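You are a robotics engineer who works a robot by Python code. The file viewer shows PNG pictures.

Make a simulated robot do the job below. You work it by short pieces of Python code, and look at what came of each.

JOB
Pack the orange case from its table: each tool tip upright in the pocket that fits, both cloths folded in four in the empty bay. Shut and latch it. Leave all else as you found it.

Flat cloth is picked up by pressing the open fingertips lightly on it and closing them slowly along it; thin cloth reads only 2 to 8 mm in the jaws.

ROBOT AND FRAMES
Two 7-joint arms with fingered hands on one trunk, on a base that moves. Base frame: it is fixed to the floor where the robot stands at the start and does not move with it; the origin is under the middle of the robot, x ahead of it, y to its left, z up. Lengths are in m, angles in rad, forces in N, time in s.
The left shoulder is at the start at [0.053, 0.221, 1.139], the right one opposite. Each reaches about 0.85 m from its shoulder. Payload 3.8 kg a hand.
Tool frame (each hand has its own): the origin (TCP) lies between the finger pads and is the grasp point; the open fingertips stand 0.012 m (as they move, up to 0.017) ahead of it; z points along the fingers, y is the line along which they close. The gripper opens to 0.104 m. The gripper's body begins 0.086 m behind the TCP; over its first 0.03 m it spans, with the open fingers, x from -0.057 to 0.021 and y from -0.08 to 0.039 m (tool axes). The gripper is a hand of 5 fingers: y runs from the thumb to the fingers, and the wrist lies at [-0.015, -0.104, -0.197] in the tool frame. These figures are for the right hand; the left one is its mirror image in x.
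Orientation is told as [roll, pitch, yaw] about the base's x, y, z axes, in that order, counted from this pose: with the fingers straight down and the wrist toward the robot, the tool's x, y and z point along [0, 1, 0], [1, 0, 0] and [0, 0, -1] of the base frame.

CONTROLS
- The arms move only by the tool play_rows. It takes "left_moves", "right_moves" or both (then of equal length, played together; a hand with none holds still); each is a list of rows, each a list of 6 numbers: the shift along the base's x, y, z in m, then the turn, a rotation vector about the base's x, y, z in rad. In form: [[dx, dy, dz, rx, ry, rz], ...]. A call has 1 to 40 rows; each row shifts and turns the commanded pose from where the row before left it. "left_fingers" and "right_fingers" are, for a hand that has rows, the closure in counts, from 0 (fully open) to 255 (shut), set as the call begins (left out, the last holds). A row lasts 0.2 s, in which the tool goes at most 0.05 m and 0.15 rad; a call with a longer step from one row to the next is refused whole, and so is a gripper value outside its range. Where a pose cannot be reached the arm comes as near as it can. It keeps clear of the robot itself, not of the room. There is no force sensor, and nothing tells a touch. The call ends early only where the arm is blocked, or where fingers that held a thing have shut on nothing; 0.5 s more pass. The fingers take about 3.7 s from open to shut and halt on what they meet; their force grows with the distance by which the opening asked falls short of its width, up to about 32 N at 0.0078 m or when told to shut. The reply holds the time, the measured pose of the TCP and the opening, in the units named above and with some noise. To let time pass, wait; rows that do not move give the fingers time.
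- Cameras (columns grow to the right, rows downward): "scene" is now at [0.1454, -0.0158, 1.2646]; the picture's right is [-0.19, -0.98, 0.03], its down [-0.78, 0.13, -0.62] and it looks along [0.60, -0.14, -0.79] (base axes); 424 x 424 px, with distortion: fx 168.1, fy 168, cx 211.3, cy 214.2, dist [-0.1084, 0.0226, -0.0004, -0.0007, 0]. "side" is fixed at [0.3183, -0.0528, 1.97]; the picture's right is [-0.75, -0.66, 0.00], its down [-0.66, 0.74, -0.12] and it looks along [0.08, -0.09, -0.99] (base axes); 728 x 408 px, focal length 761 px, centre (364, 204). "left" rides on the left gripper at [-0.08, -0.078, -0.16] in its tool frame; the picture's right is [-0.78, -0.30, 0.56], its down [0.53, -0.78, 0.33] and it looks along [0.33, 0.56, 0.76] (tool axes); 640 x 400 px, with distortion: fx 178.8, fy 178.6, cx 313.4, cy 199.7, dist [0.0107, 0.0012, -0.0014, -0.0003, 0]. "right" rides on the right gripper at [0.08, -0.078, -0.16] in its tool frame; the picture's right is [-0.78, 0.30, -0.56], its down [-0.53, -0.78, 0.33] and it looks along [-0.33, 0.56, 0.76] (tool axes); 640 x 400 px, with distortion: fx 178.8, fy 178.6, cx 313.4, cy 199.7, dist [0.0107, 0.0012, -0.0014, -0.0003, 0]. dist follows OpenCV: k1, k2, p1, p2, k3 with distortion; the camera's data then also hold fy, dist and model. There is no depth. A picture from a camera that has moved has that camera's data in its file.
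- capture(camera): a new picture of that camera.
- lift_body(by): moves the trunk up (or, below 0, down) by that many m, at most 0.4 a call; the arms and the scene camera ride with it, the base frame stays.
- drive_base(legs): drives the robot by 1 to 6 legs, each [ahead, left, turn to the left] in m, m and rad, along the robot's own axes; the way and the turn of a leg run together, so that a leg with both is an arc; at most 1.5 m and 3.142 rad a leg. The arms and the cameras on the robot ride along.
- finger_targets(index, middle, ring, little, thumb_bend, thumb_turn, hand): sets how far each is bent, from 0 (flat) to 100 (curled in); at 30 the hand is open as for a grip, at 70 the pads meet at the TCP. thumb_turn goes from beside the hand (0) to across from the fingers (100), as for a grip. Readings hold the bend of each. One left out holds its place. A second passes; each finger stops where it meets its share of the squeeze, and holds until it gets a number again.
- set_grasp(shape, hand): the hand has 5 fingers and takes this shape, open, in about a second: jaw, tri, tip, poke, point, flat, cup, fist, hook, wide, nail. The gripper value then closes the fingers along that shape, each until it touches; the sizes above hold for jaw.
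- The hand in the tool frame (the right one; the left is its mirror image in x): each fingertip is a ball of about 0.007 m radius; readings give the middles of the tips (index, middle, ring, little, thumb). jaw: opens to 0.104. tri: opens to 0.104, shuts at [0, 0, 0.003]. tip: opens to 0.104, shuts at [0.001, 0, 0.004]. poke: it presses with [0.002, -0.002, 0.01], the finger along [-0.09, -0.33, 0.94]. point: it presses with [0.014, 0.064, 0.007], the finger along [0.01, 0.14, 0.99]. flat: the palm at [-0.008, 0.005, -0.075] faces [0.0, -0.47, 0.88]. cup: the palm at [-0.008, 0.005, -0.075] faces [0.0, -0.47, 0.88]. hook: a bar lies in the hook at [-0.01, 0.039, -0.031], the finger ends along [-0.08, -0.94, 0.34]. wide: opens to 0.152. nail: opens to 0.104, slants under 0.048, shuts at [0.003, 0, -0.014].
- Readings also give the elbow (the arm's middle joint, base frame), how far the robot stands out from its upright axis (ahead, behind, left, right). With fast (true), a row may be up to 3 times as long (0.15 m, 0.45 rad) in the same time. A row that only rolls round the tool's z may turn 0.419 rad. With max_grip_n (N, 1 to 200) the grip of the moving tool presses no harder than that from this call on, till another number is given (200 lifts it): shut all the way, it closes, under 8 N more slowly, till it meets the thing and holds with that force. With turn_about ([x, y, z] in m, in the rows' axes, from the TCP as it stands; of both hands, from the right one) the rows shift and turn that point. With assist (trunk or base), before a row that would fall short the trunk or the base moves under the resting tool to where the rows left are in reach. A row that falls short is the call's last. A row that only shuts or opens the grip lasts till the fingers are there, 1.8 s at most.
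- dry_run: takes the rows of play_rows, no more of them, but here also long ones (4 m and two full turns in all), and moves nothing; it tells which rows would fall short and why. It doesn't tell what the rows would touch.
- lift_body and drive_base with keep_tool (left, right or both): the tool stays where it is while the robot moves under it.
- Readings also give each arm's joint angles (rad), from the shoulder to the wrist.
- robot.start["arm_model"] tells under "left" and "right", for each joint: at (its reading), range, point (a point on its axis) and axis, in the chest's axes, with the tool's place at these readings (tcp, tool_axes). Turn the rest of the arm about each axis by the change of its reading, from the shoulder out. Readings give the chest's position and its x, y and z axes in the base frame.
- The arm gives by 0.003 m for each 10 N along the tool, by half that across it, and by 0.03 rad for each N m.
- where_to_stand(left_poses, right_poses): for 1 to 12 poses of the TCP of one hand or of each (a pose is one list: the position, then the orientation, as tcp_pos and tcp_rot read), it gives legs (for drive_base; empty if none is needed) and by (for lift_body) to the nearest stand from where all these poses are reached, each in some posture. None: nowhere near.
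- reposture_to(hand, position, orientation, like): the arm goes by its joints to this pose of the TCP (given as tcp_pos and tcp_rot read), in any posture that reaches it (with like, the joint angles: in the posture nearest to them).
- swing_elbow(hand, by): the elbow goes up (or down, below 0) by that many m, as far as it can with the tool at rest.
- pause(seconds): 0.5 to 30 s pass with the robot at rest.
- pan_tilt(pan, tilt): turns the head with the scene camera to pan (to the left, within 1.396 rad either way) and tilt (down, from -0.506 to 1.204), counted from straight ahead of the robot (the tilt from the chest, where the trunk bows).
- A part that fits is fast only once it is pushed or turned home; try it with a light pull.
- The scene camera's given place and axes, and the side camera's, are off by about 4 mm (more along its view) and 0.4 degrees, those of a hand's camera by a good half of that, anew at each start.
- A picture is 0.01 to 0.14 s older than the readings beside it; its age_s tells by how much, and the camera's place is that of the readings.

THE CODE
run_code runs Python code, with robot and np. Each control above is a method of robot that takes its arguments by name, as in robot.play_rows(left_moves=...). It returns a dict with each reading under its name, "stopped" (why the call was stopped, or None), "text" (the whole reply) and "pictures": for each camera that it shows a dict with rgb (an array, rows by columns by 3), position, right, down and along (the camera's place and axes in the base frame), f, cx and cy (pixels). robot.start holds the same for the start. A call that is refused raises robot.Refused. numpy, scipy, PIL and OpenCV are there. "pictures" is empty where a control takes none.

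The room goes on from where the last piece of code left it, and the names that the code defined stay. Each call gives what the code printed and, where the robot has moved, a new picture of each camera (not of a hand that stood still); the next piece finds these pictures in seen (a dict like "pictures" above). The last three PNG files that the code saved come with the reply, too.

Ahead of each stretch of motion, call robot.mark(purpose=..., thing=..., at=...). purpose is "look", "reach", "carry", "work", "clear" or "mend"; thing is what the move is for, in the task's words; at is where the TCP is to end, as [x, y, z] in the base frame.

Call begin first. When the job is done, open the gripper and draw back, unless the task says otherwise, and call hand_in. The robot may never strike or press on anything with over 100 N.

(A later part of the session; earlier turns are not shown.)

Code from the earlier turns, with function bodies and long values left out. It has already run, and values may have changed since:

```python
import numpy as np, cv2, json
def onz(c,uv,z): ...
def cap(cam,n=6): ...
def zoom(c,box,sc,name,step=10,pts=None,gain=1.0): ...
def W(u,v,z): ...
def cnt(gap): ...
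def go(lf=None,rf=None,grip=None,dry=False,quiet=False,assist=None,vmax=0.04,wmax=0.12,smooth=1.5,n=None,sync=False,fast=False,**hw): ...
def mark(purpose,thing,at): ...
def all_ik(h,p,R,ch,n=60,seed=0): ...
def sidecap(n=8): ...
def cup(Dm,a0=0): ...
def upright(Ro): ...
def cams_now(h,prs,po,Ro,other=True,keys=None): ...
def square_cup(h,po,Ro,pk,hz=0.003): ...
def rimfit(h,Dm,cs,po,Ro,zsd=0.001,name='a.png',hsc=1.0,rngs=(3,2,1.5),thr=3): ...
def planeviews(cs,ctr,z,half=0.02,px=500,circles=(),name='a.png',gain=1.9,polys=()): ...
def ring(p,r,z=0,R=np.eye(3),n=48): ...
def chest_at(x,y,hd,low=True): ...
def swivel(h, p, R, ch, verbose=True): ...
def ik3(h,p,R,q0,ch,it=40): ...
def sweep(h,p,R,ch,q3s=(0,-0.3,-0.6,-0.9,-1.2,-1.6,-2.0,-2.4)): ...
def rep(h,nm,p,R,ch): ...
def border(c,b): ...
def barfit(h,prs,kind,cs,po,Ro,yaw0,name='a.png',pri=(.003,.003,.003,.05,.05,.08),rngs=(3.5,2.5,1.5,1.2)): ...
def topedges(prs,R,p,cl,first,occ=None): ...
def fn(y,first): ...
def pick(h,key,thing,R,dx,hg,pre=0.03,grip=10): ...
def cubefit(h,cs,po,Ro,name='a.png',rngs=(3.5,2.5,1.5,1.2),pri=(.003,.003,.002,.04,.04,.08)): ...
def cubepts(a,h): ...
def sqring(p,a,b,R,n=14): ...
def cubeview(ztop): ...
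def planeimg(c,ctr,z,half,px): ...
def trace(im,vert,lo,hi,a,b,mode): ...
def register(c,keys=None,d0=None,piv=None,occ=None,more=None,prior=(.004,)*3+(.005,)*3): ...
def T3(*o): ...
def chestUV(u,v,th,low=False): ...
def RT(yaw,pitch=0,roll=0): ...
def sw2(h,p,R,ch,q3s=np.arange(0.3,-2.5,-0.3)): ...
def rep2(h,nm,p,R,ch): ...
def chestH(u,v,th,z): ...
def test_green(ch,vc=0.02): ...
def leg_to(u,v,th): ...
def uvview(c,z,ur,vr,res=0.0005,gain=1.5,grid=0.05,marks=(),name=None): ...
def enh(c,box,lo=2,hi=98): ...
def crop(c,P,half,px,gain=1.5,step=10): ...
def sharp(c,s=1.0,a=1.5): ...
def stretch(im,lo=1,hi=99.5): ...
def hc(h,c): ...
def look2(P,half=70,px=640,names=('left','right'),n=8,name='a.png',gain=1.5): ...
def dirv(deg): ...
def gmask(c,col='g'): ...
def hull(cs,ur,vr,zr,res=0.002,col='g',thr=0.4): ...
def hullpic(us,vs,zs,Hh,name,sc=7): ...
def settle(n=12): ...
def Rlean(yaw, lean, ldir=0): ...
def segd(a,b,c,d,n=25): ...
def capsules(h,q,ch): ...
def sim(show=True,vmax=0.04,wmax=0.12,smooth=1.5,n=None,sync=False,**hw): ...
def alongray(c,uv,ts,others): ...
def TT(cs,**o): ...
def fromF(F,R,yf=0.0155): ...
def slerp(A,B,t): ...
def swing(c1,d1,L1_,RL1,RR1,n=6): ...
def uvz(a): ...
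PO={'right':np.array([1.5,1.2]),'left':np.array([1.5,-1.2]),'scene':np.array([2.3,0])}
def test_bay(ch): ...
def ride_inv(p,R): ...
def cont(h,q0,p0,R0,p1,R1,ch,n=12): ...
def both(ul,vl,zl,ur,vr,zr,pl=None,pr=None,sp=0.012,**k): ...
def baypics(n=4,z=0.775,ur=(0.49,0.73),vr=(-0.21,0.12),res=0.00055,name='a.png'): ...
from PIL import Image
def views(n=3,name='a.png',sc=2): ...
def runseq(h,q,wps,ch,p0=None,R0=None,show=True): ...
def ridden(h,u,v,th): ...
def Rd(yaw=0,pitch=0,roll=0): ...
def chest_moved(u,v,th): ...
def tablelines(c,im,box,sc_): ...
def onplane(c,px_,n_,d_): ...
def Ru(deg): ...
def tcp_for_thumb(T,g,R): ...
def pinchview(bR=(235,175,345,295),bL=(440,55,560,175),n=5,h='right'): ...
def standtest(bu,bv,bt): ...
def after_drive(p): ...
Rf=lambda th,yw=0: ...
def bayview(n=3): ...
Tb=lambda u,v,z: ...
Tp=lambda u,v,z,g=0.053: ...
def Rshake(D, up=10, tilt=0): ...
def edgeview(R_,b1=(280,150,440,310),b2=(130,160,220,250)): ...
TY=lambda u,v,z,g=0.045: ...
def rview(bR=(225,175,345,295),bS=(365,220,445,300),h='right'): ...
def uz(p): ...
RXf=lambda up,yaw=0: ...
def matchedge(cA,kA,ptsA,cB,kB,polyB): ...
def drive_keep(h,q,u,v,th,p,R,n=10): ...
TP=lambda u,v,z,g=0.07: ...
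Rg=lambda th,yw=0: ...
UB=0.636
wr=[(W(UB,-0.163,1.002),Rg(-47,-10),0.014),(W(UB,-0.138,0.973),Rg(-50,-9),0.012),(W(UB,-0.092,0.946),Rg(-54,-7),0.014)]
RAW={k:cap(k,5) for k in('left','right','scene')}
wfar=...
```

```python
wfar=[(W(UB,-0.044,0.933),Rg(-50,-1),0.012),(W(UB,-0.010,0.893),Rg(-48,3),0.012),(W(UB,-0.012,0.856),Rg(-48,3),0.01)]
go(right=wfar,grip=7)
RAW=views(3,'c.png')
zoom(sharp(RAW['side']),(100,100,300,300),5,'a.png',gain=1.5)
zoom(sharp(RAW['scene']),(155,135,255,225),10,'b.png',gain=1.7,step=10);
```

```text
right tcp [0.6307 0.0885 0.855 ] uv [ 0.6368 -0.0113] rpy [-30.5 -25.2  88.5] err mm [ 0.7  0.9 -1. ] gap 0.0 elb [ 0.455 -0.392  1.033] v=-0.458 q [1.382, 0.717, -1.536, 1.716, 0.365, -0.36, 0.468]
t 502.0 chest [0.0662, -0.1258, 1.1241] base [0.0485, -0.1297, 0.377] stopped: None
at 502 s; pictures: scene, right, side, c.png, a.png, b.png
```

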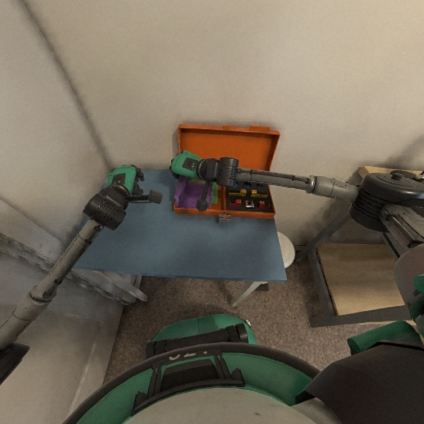

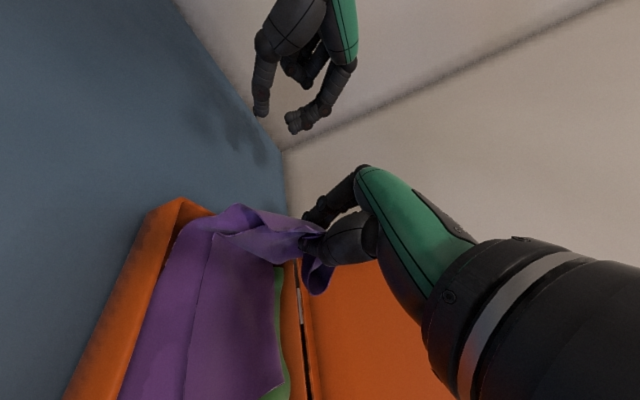

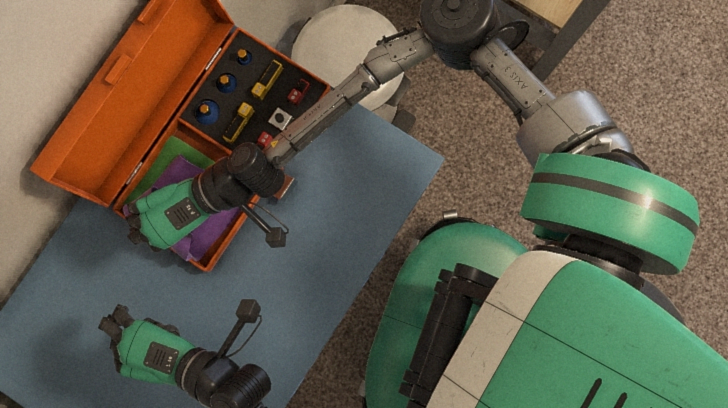

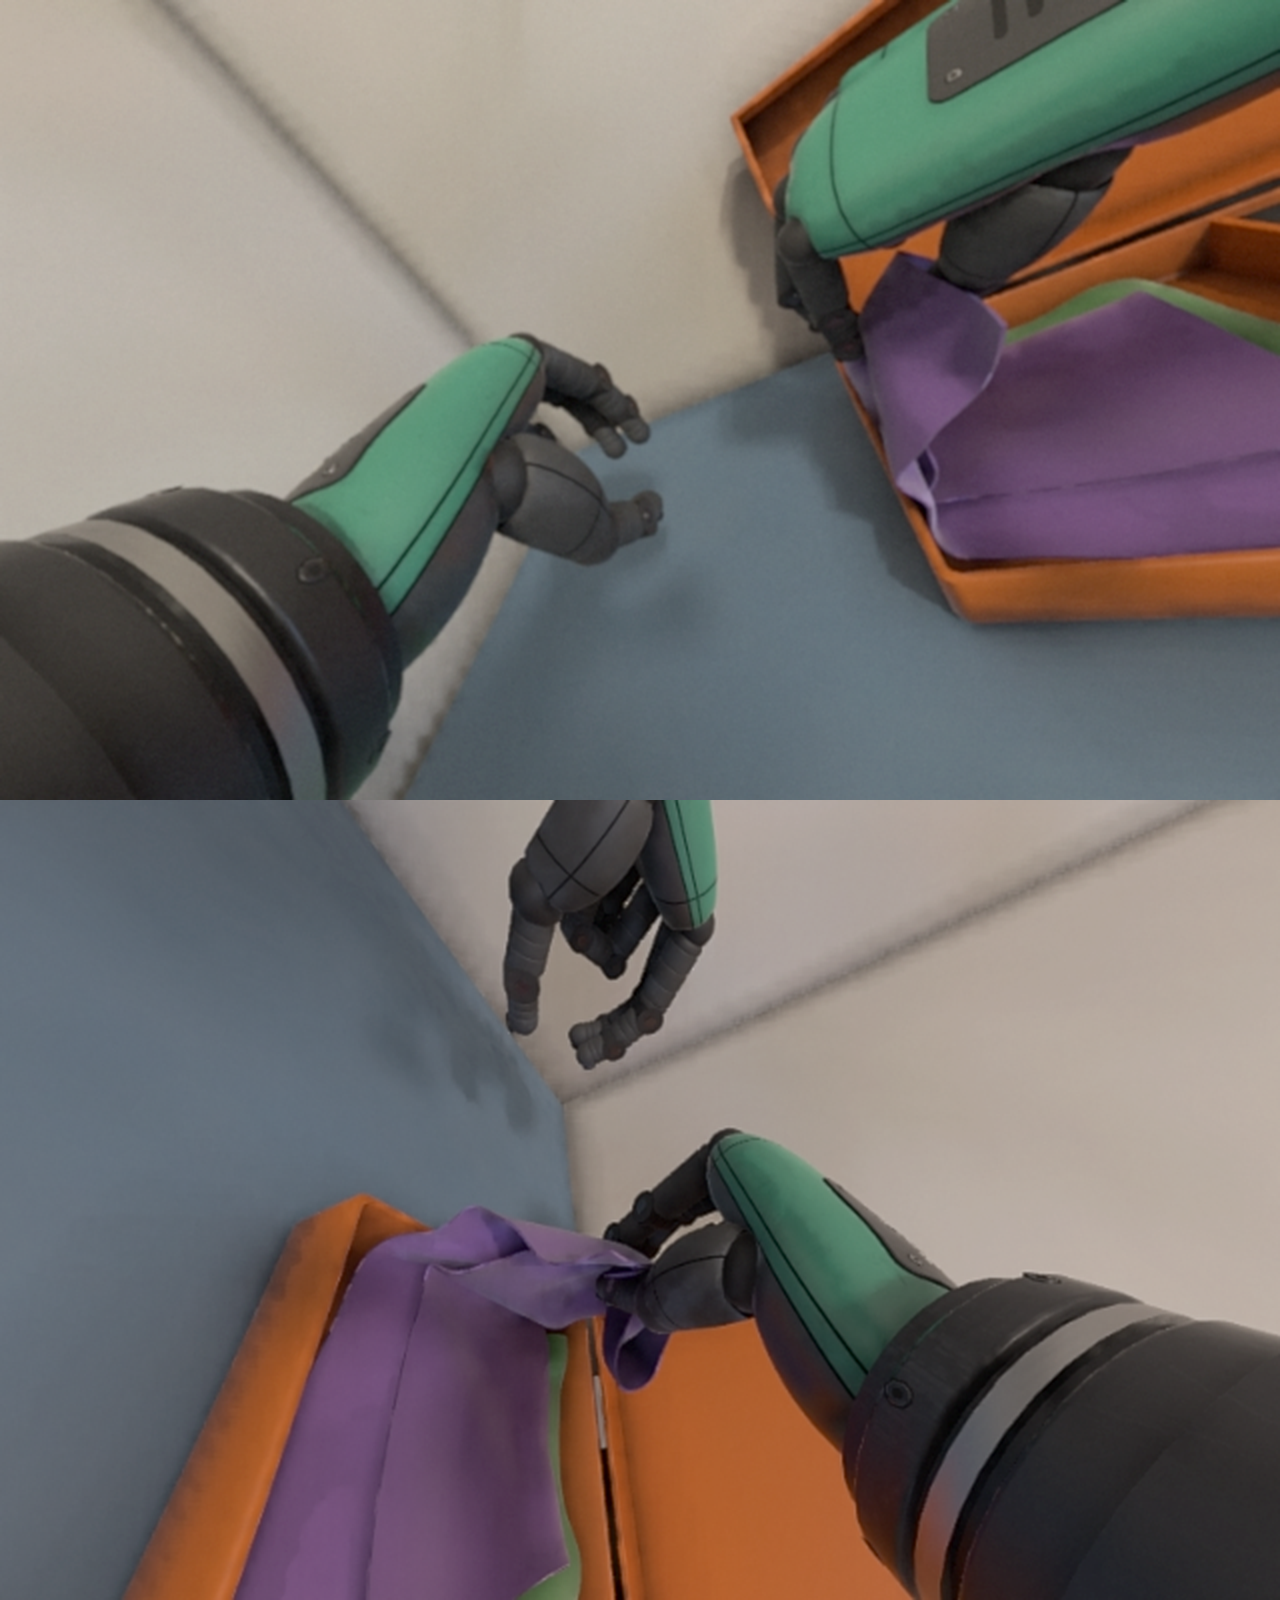

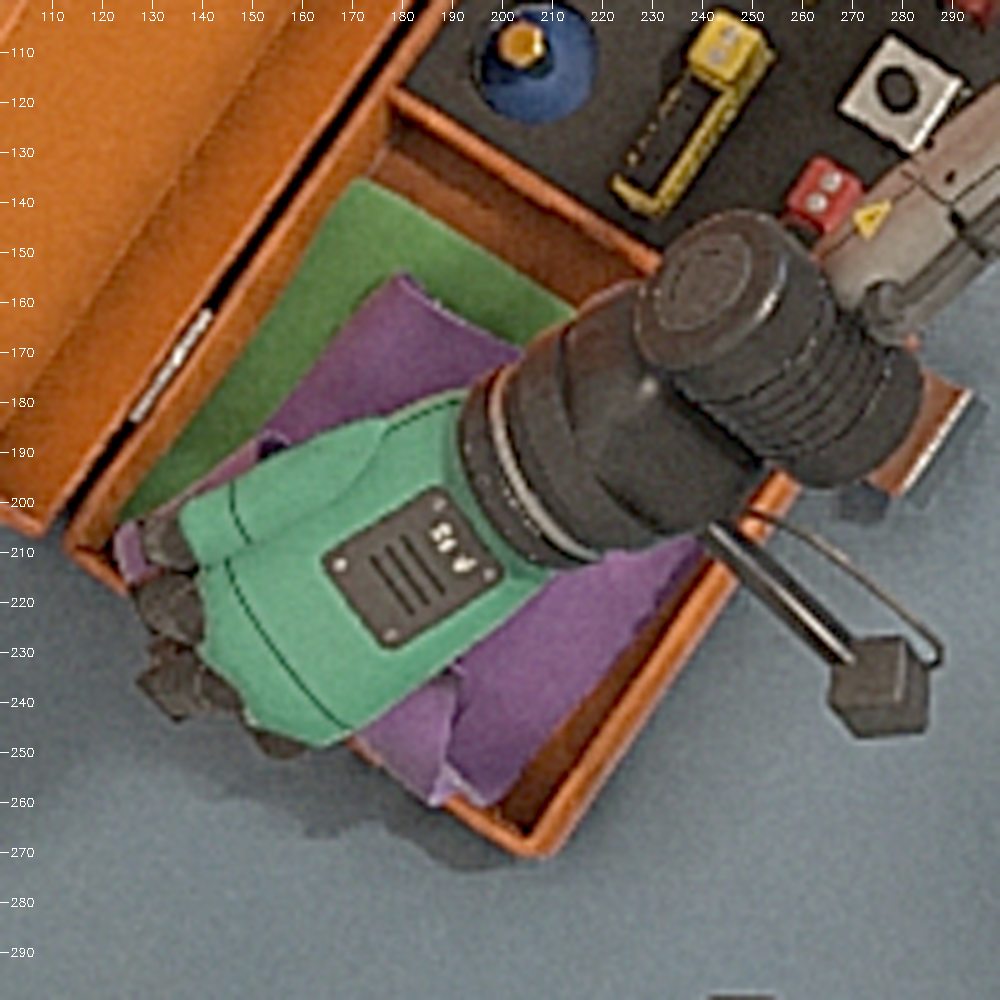

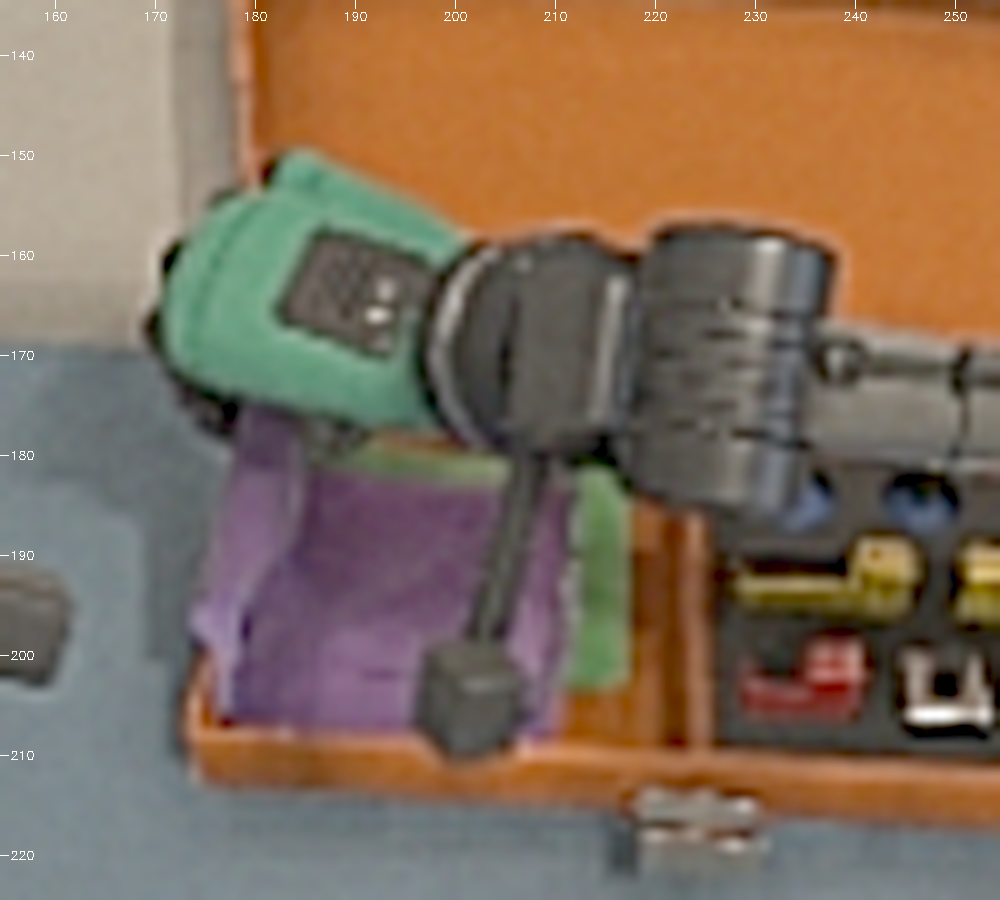

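```python
print('spine end',end=' '); _=TT(RAW,side=(180,154),left=(572,147),right=(283,382))
print('long corner',uz(onz(RAW['scene'],np.array((211,208))+PO['scene'],0.772).ravel()))
for px in[(197,260),(215,235),(238,209)]: print('front edge',uz(onz(RAW['side'],px,0.771).ravel()))
for px in[(470,253),(550,238),(635,226)]: print('short edge',uz(onz(RAW['left'],np.array(px)+PO['left'],0.778).ravel()))
wb=[(W(UB,-0.050,0.848),Rg(-44,2),0.012),(W(UB,-0.085,0.829),Rg(-38,1),0.012),(W(UB,-0.103,0.810),Rg(-33,0),0.01)]
o_=sim(right=wb)
for k,(a,b,r_) in o_[-1]['right'].items(): print(k,uz(a),uz(b),r_)
```

```text
spine end [ 0.6711 -0.1286] 0.788 [1.7, 6.8, 5.8]
long corner [ 0.56  -0.13   0.772]
front edge [ 0.56  -0.002  0.771]
front edge [ 0.559 -0.051  0.771]
front edge [ 0.551 -0.105  0.771]
short edge [ 0.572 -0.012  0.778]
short edge [ 0.573 -0.062  0.778]
short edge [ 0.571 -0.098  0.778]
right N 11 err 0.0000 q [ 0.76  0.88 -1.    1.72  0.03 -0.    0.58] elbow [ 0.3  -0.52] 0.95 wrist [ 0.51 -0.27] 0.88
arm-arm (0.066, 0, 'cam', 'cam') left max v 0.329 lowest over table (0.819, 10, 'right', 'cam')
upper [ 0.132 -0.342  1.117] [ 0.302 -0.517  0.954] 0.06
elbow [ 0.302 -0.517  0.954] [ 0.302 -0.517  0.954] 0.078
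fore [ 0.302 -0.517  0.954] [ 0.512 -0.274  0.884] 0.04
wrist [ 0.512 -0.274  0.884] [ 0.512 -0.274  0.884] 0.06
palm [ 0.512 -0.274  0.884] [ 0.599 -0.148  0.874] 0.045
cam [ 0.453 -0.194  0.846] [ 0.453 -0.194  0.846] 0.027
boom [ 0.453 -0.194  0.846] [ 0.52  -0.24   0.873] 0.012
fing [ 0.624 -0.097  0.877] [ 0.638 -0.096  0.816] 0.018
thumb [ 0.587 -0.163  0.833] [ 0.634 -0.11   0.804] 0.016
at 502 s; pictures: none, as the robot has not moved
```

```python
wb=[(W(UB,-0.050,0.848),Rg(-45,2),0.012),(W(UB-0.002,-0.084,0.830),Rg(-40,1),0.012),(W(UB-0.004,-0.100,0.813),Rg(-36,0),0.008)]
mark('work','purple cloth',wb[-1][0])
go(right=wb,grip=7)
RAW=views(3,'c.png')
zoom(sharp(RAW['side']),(100,100,300,300),5,'a.png',gain=1.5)
zoom(sharp(RAW['scene']),(160,150,250,225),11,'b.png',gain=1.7,step=10);
```

```text
right tcp [ 0.6405 -0.0002  0.8124] uv [ 0.6326 -0.1004] rpy [-26.9 -36.7  83.9] err mm [ 0.6 -0.3 -0.6] gap 0.0 elb [ 0.389  -0.4649  0.9688] v=-0.520 q [0.846, 0.906, -1.096, 1.754, 0.07, -0.072, 0.572]
t 504.6 chest [0.0662, -0.1258, 1.1241] base [0.0485, -0.1297, 0.377] stopped: None
at 505 s; pictures: scene, right, side, c.png, a.png, b.png
```

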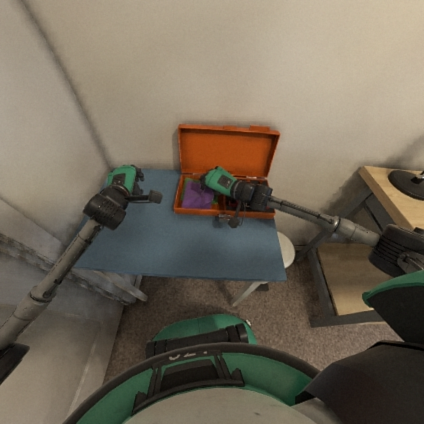

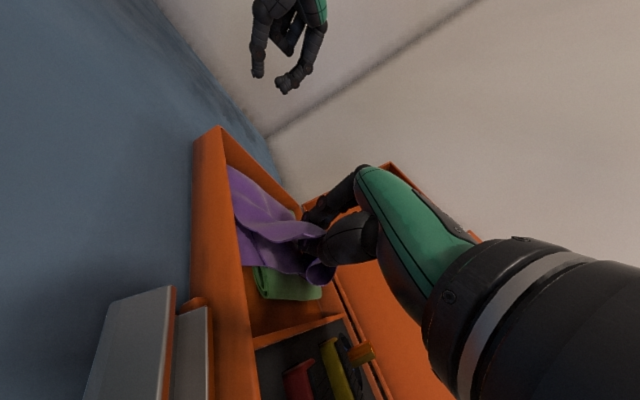

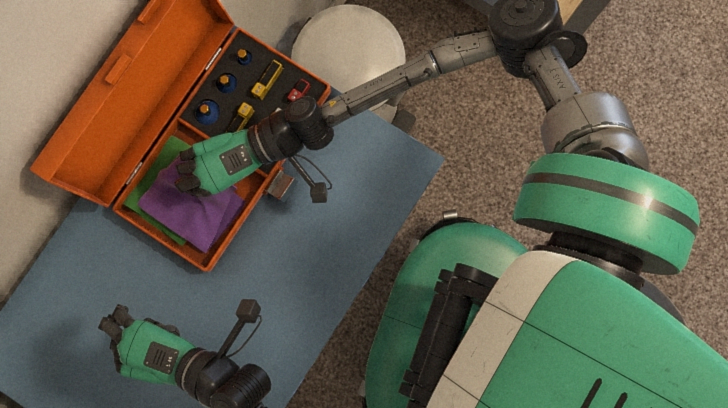

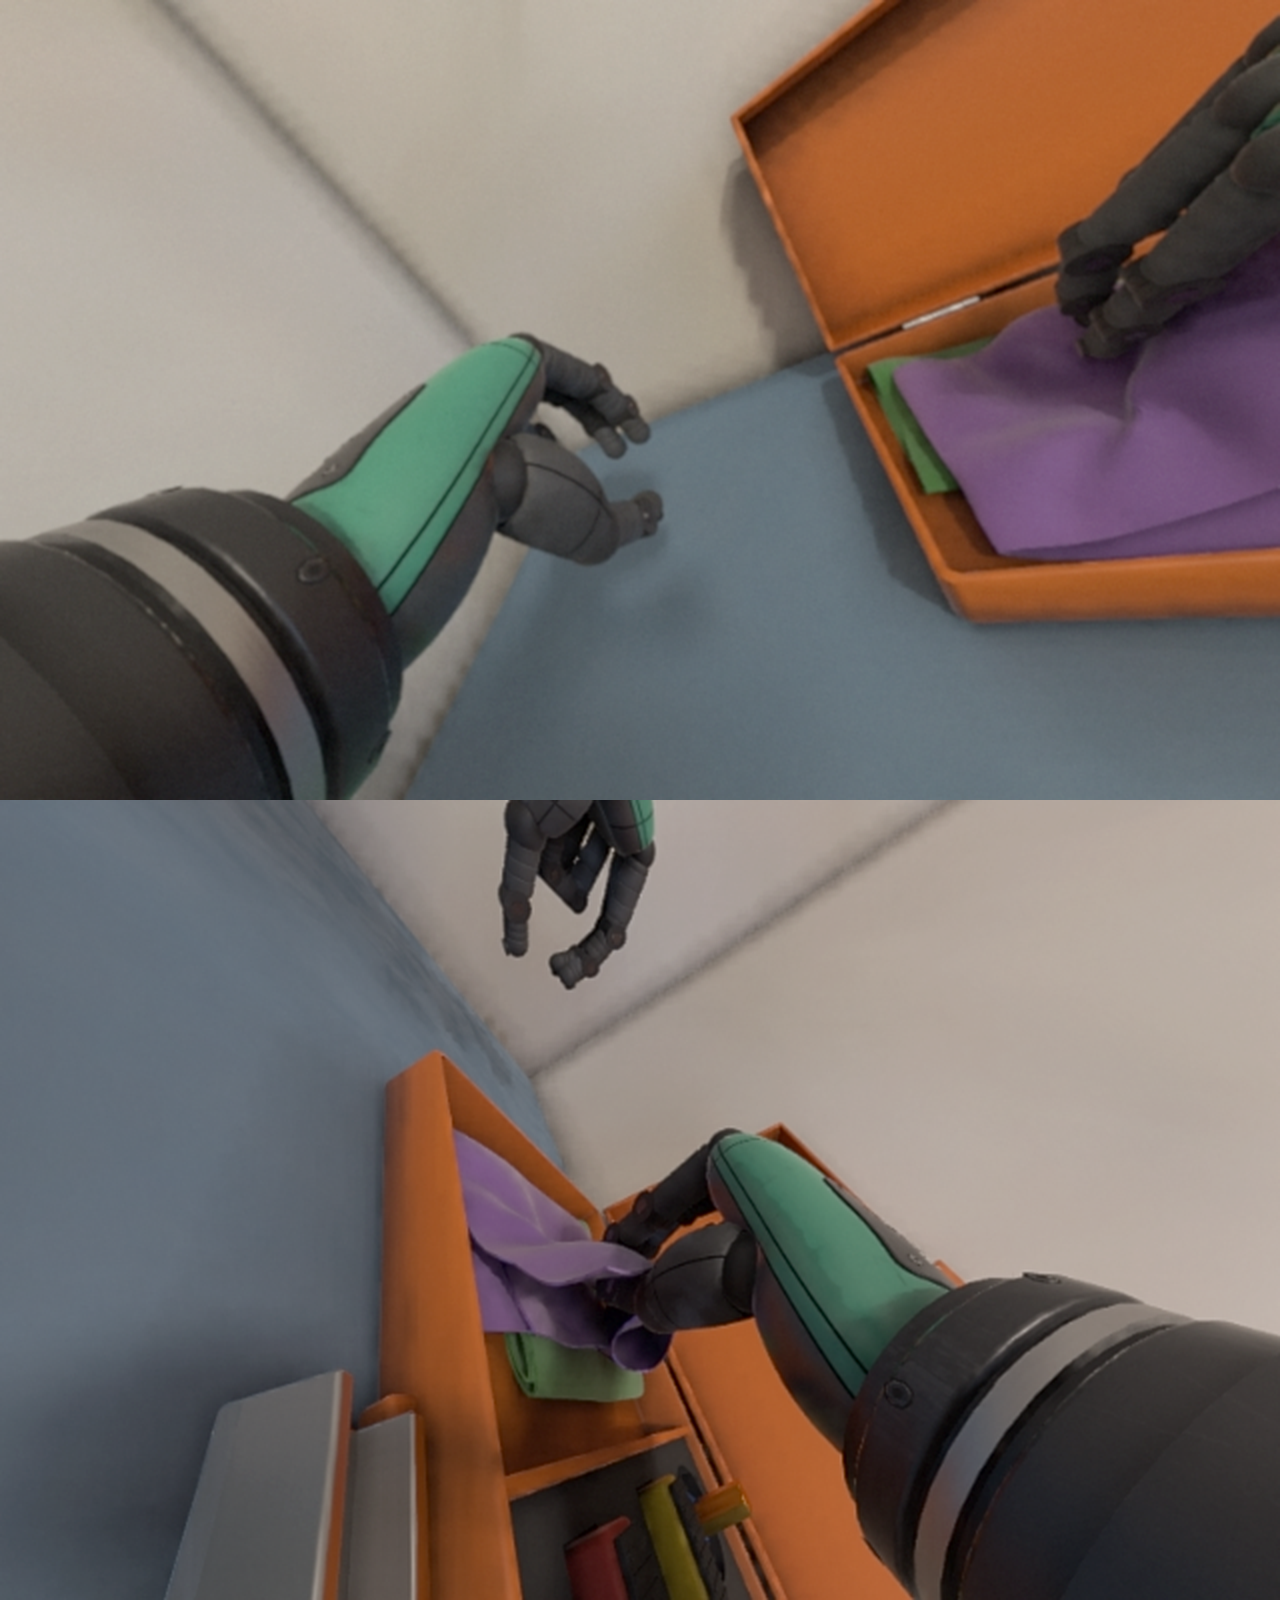

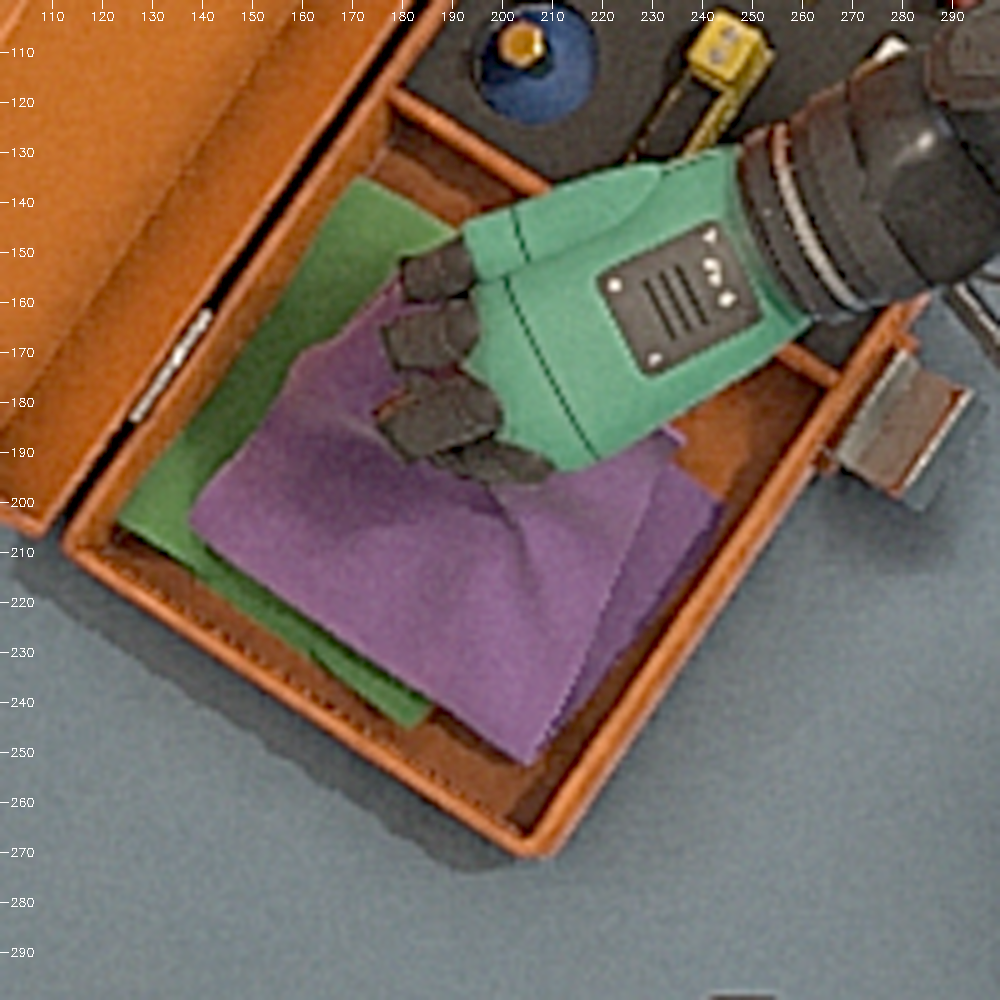

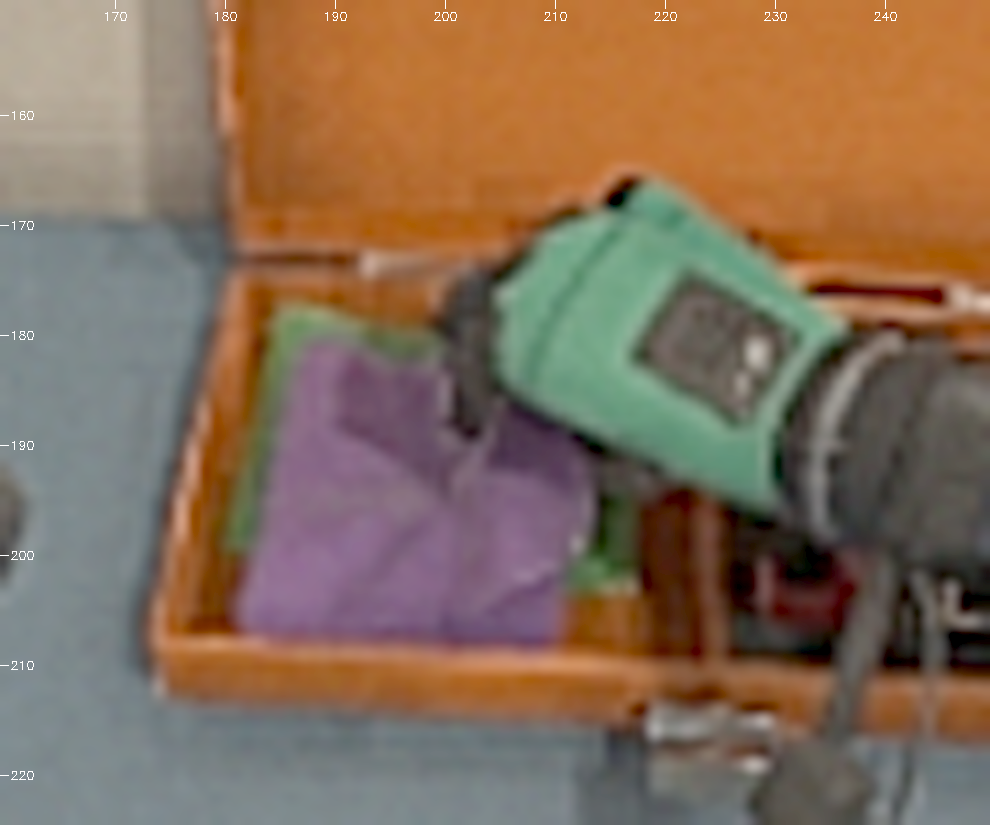

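```python
wc=[(W(0.630,-0.099,0.817),Rg(-36,0),0.001),(W(0.621,-0.130,0.821),Rg(-38,0),0.008),(W(0.608,-0.160,0.836),Rg(-40,0),0.012),(W(0.585,-0.185,0.875),Rg(-42,-5),0.02)]
o_=sim(right=wc)
mark('clear','purple cloth',wc[-1][0])
go(right=wc,rf=cnt(0.034),grip=7)
RAW=views(3,'c.png')
zoom(sharp(RAW['side']),(100,100,300,300),5,'a.png',gain=1.5)
zoom(sharp(RAW['scene']),(160,150,250,225),11,'b.png',gain=1.7,step=10);
```

```text
right N 16 err 0.0000 q [ 0.79  1.3  -1.01  2.16  0.12 -0.25  0.66] elbow [ 0.26 -0.59] 1.04 wrist [ 0.45 -0.33] 0.98
arm-arm (0.161, 4, 'cam', 'palm') left max v 0.329 lowest over table (0.827, 0, 'right', 'cam')
right tcp [ 0.6072 -0.0913  0.8742] uv [ 0.5854 -0.1852] rpy [-29.1 -31.   79.7] err mm [ 0.5 -0.1 -0.8] gap 0.033 elb [ 0.3538 -0.5459  1.0461] v=-0.595 q [0.841, 1.309, -1.056, 2.164, 0.075, -0.251, 0.716]
t 509.3 chest [0.0662, -0.1257, 1.123] base [0.0485, -0.1297, 0.377] stopped: None
at 509 s; pictures: scene, right, side, c.png, a.png, b.png
```

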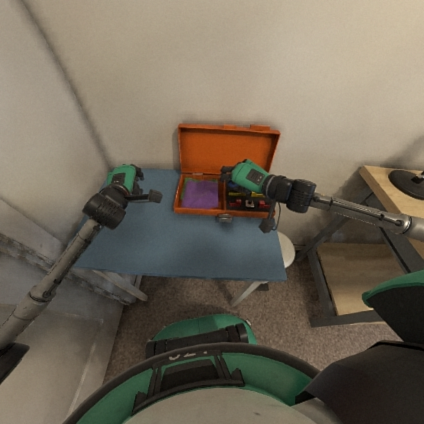

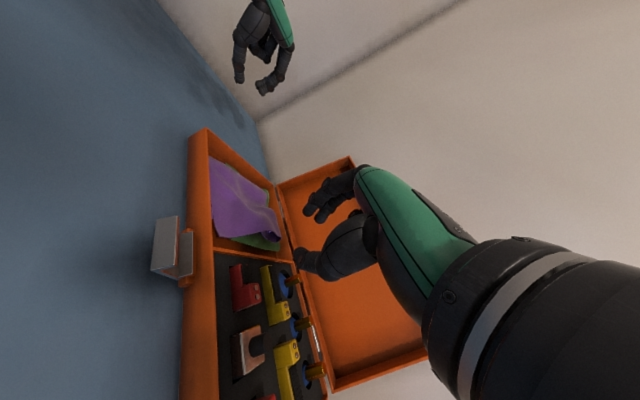

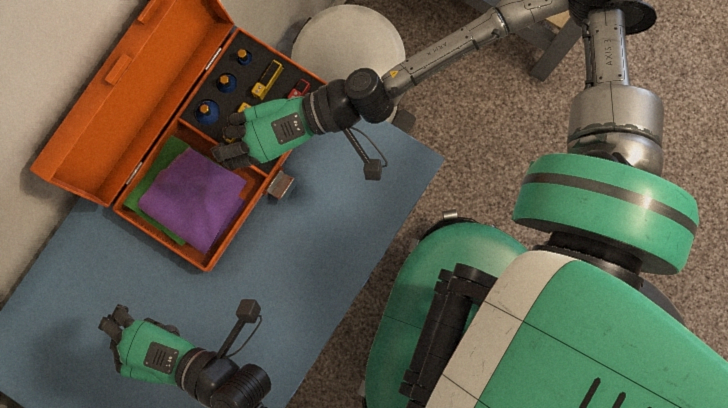

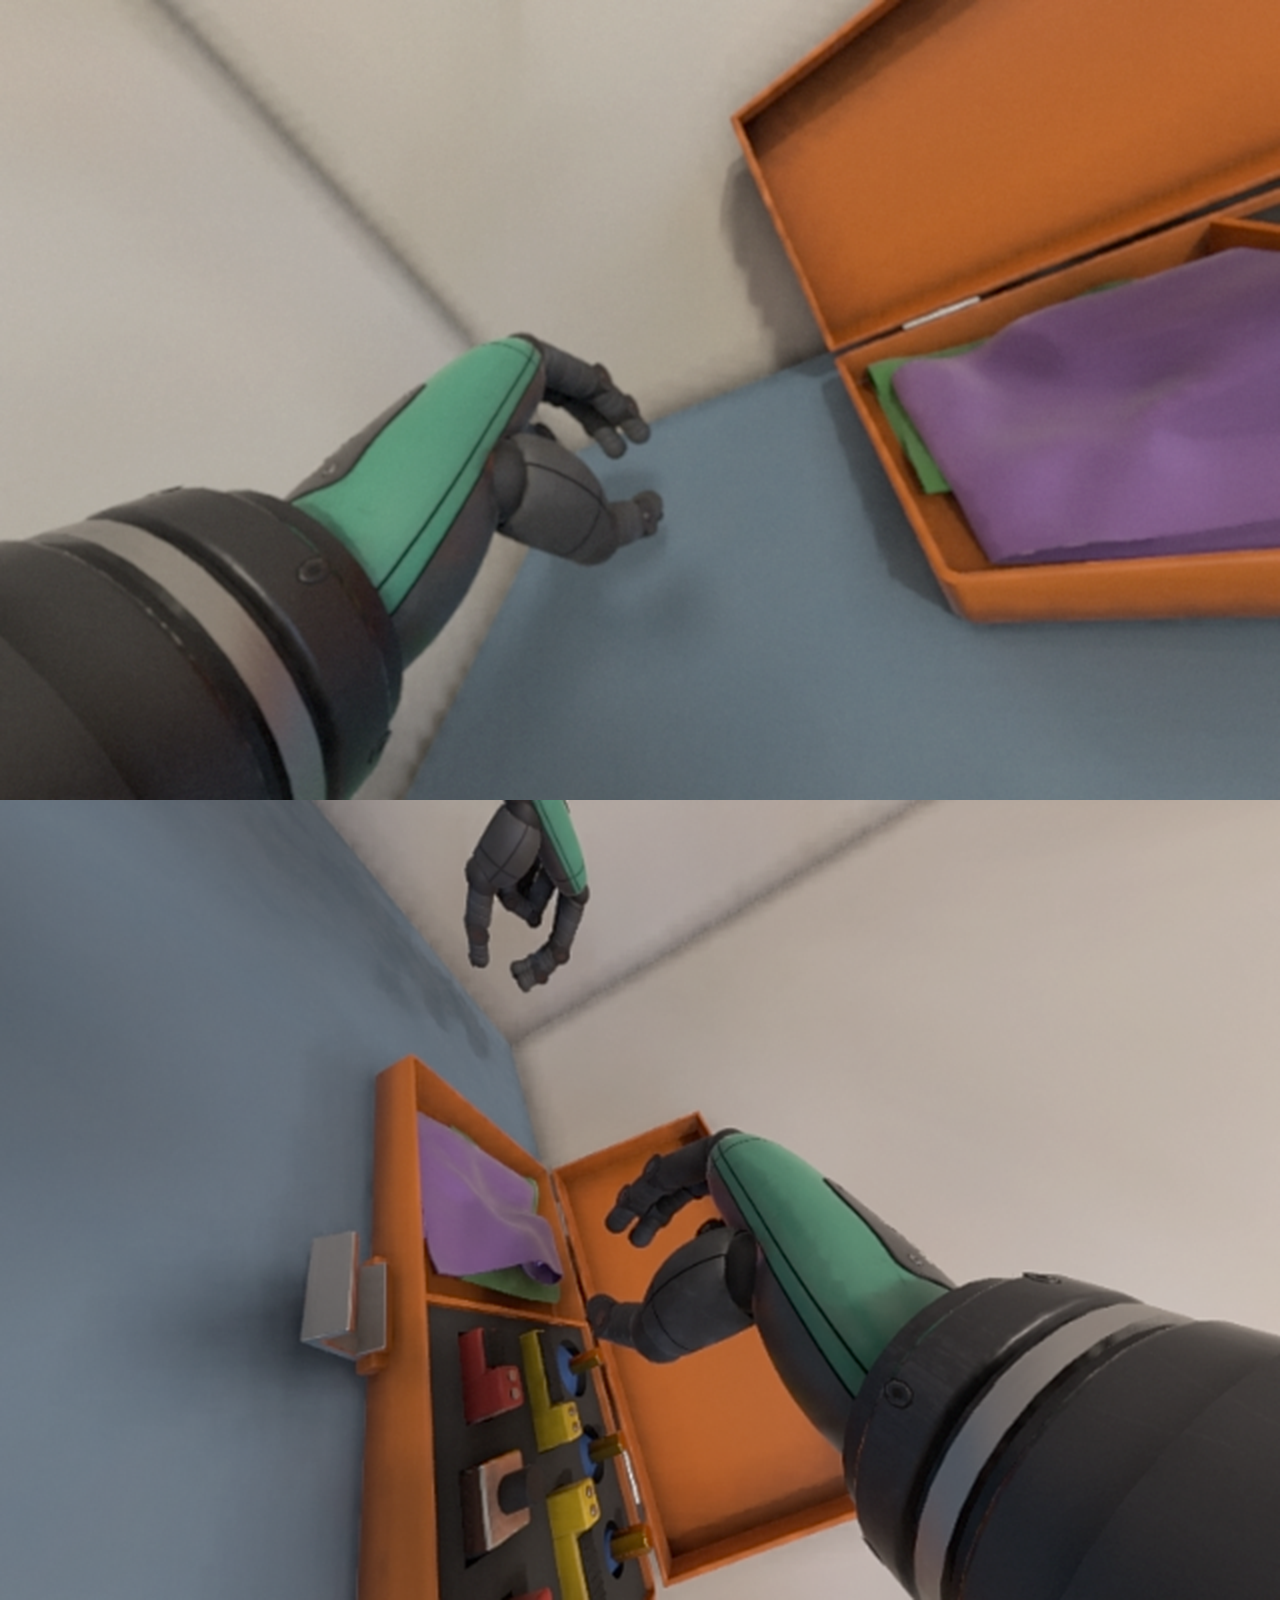

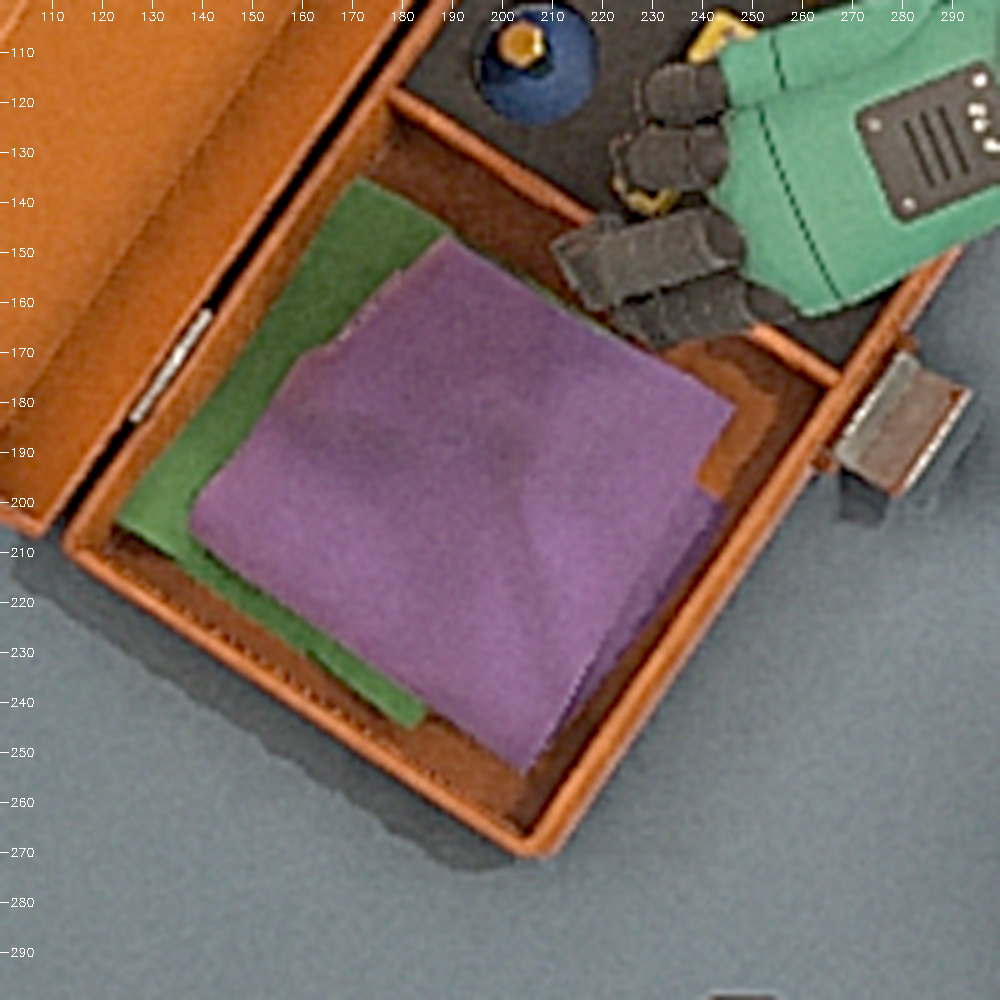

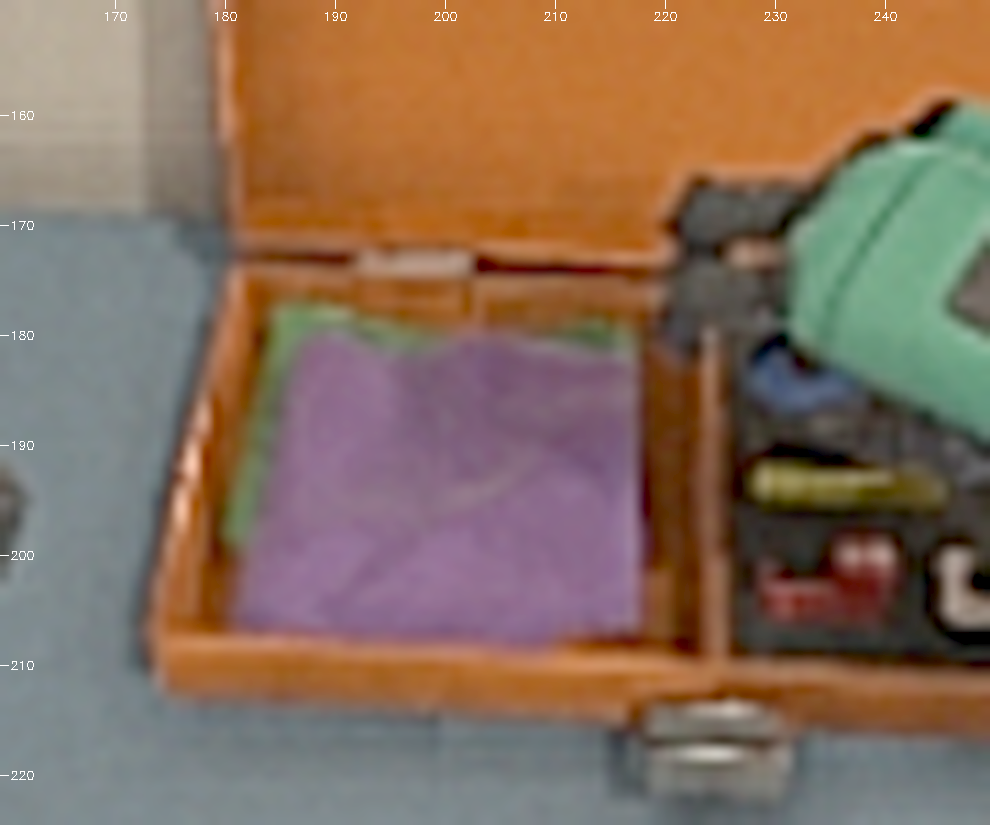

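```python
RAW={k:cap(k,7) for k in('left','right','scene')}; RAW['side']=sidecap(7)
zoom(sharp(RAW['right']),(195,140,305,270),9,'b.png',gain=2.0)
zoom(sharp(RAW['left']),(410,90,640,310),5,'a.png',gain=2.0)
print('back right top'); _=TT(RAW,side=(189,147),scene=(217,182),left=(622,124))
print('back left'); _=TT(RAW,side=(138,202),scene=(188,180.5),left=(447,188))
print('front left'); _=TT(RAW,side=(205,254),left=(497,281))
print('front right'); _=TT(RAW,side=(246,181),right=(216,235),scene=(217.5,206.5))
print('back mid'); _=TT(RAW,side=(160,170),scene=(201,180),left=(515,158))
```

```text
back right top
[ 0.6617 -0.1479] 0.799 [2.9, 0.8, 13.1]
back left
[ 0.6923 -0.0296] 0.771 [1.5, 1.0, 2.3]
front left
[ 0.5569 -0.0181] 0.757 [1.2, 3.5]
front right
[ 0.5644 -0.1505] 0.775 [0.9, 0.2, 0.6]
back mid
[ 0.6823 -0.0902] 0.788 [2.0, 1.1, 9.1]
at 509 s; pictures: b.png, a.png
```

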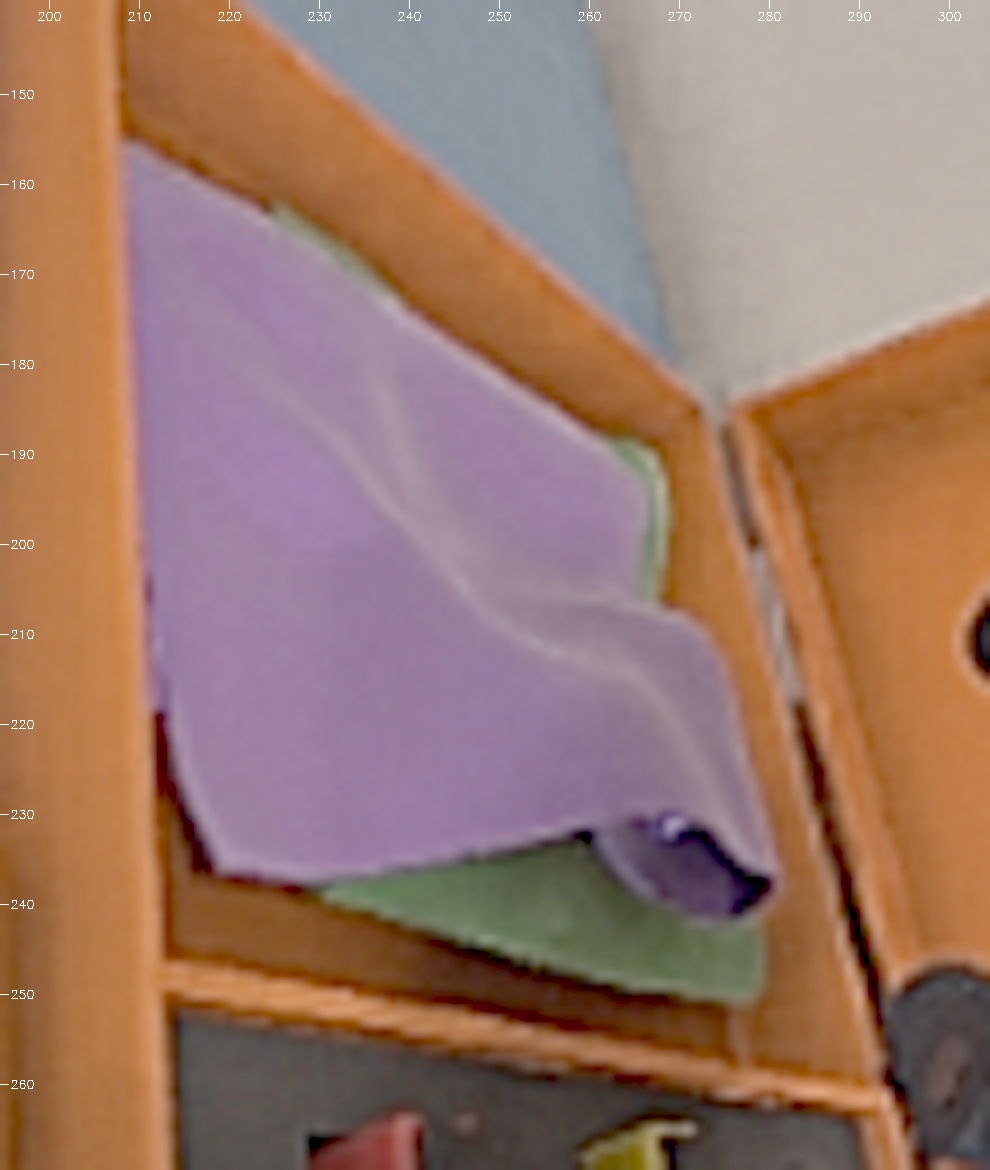

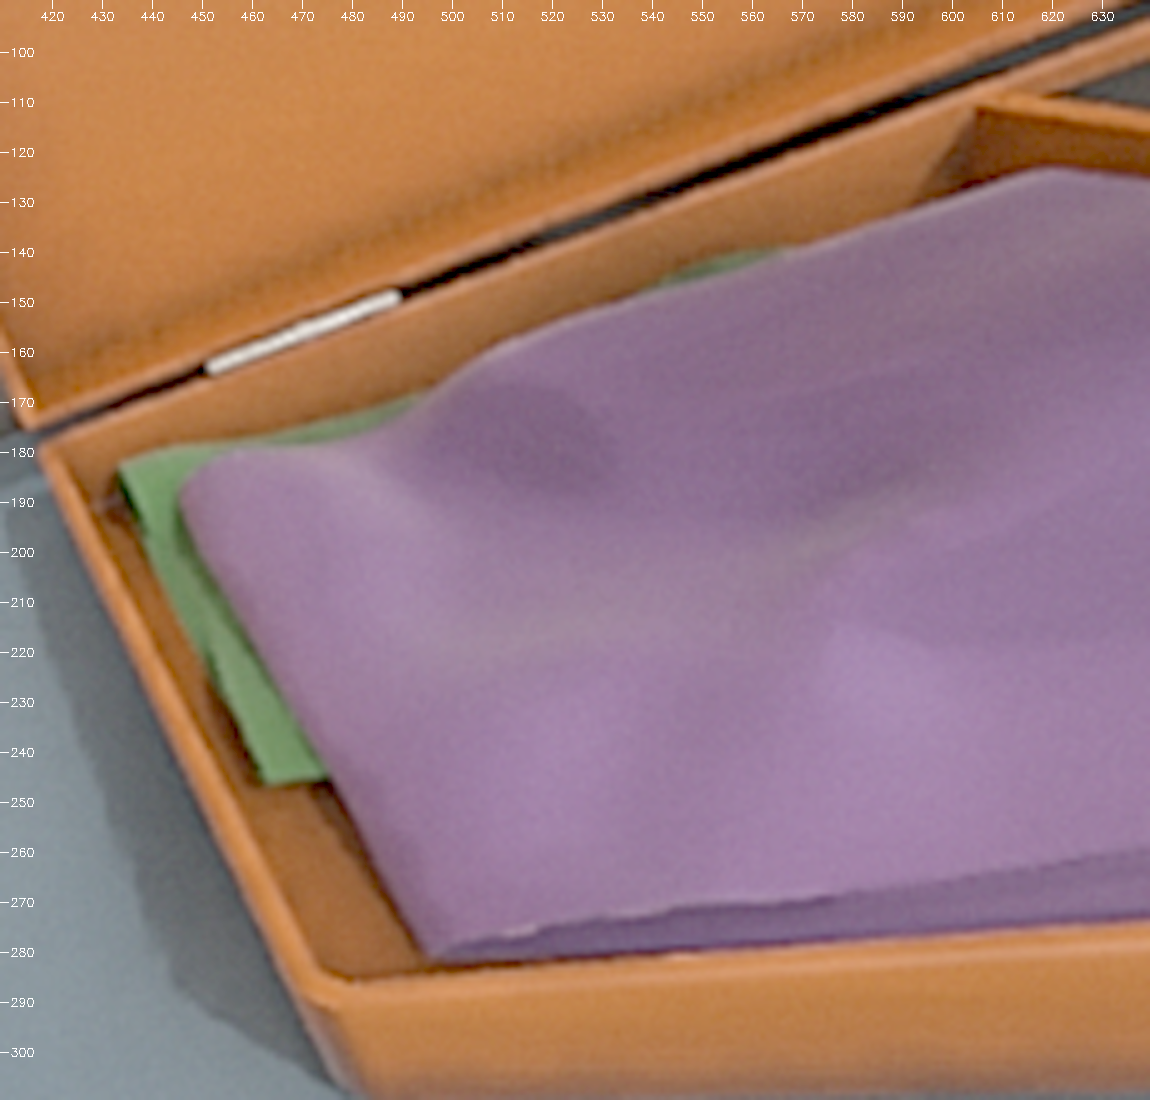

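```python
zoom(sharp(RAW['side']),(20,0,220,210),5,'a.png',gain=1.5)
zoom(sharp(RAW['scene']),(170,110,295,150),11,'b.png',gain=1.4)
a1=zoom(sharp(RAW['right']),(140,205,215,295),10,'c.png',gain=2.0)
a2=zoom(sharp(RAW['side']),(255,160,305,210),18,'c.png',gain=1.6,step=5)
Image.fromarray(np.hstack([a1,a2])).save('c.png')
```

```text
at 509 s; pictures: a.png, b.png, c.png
```

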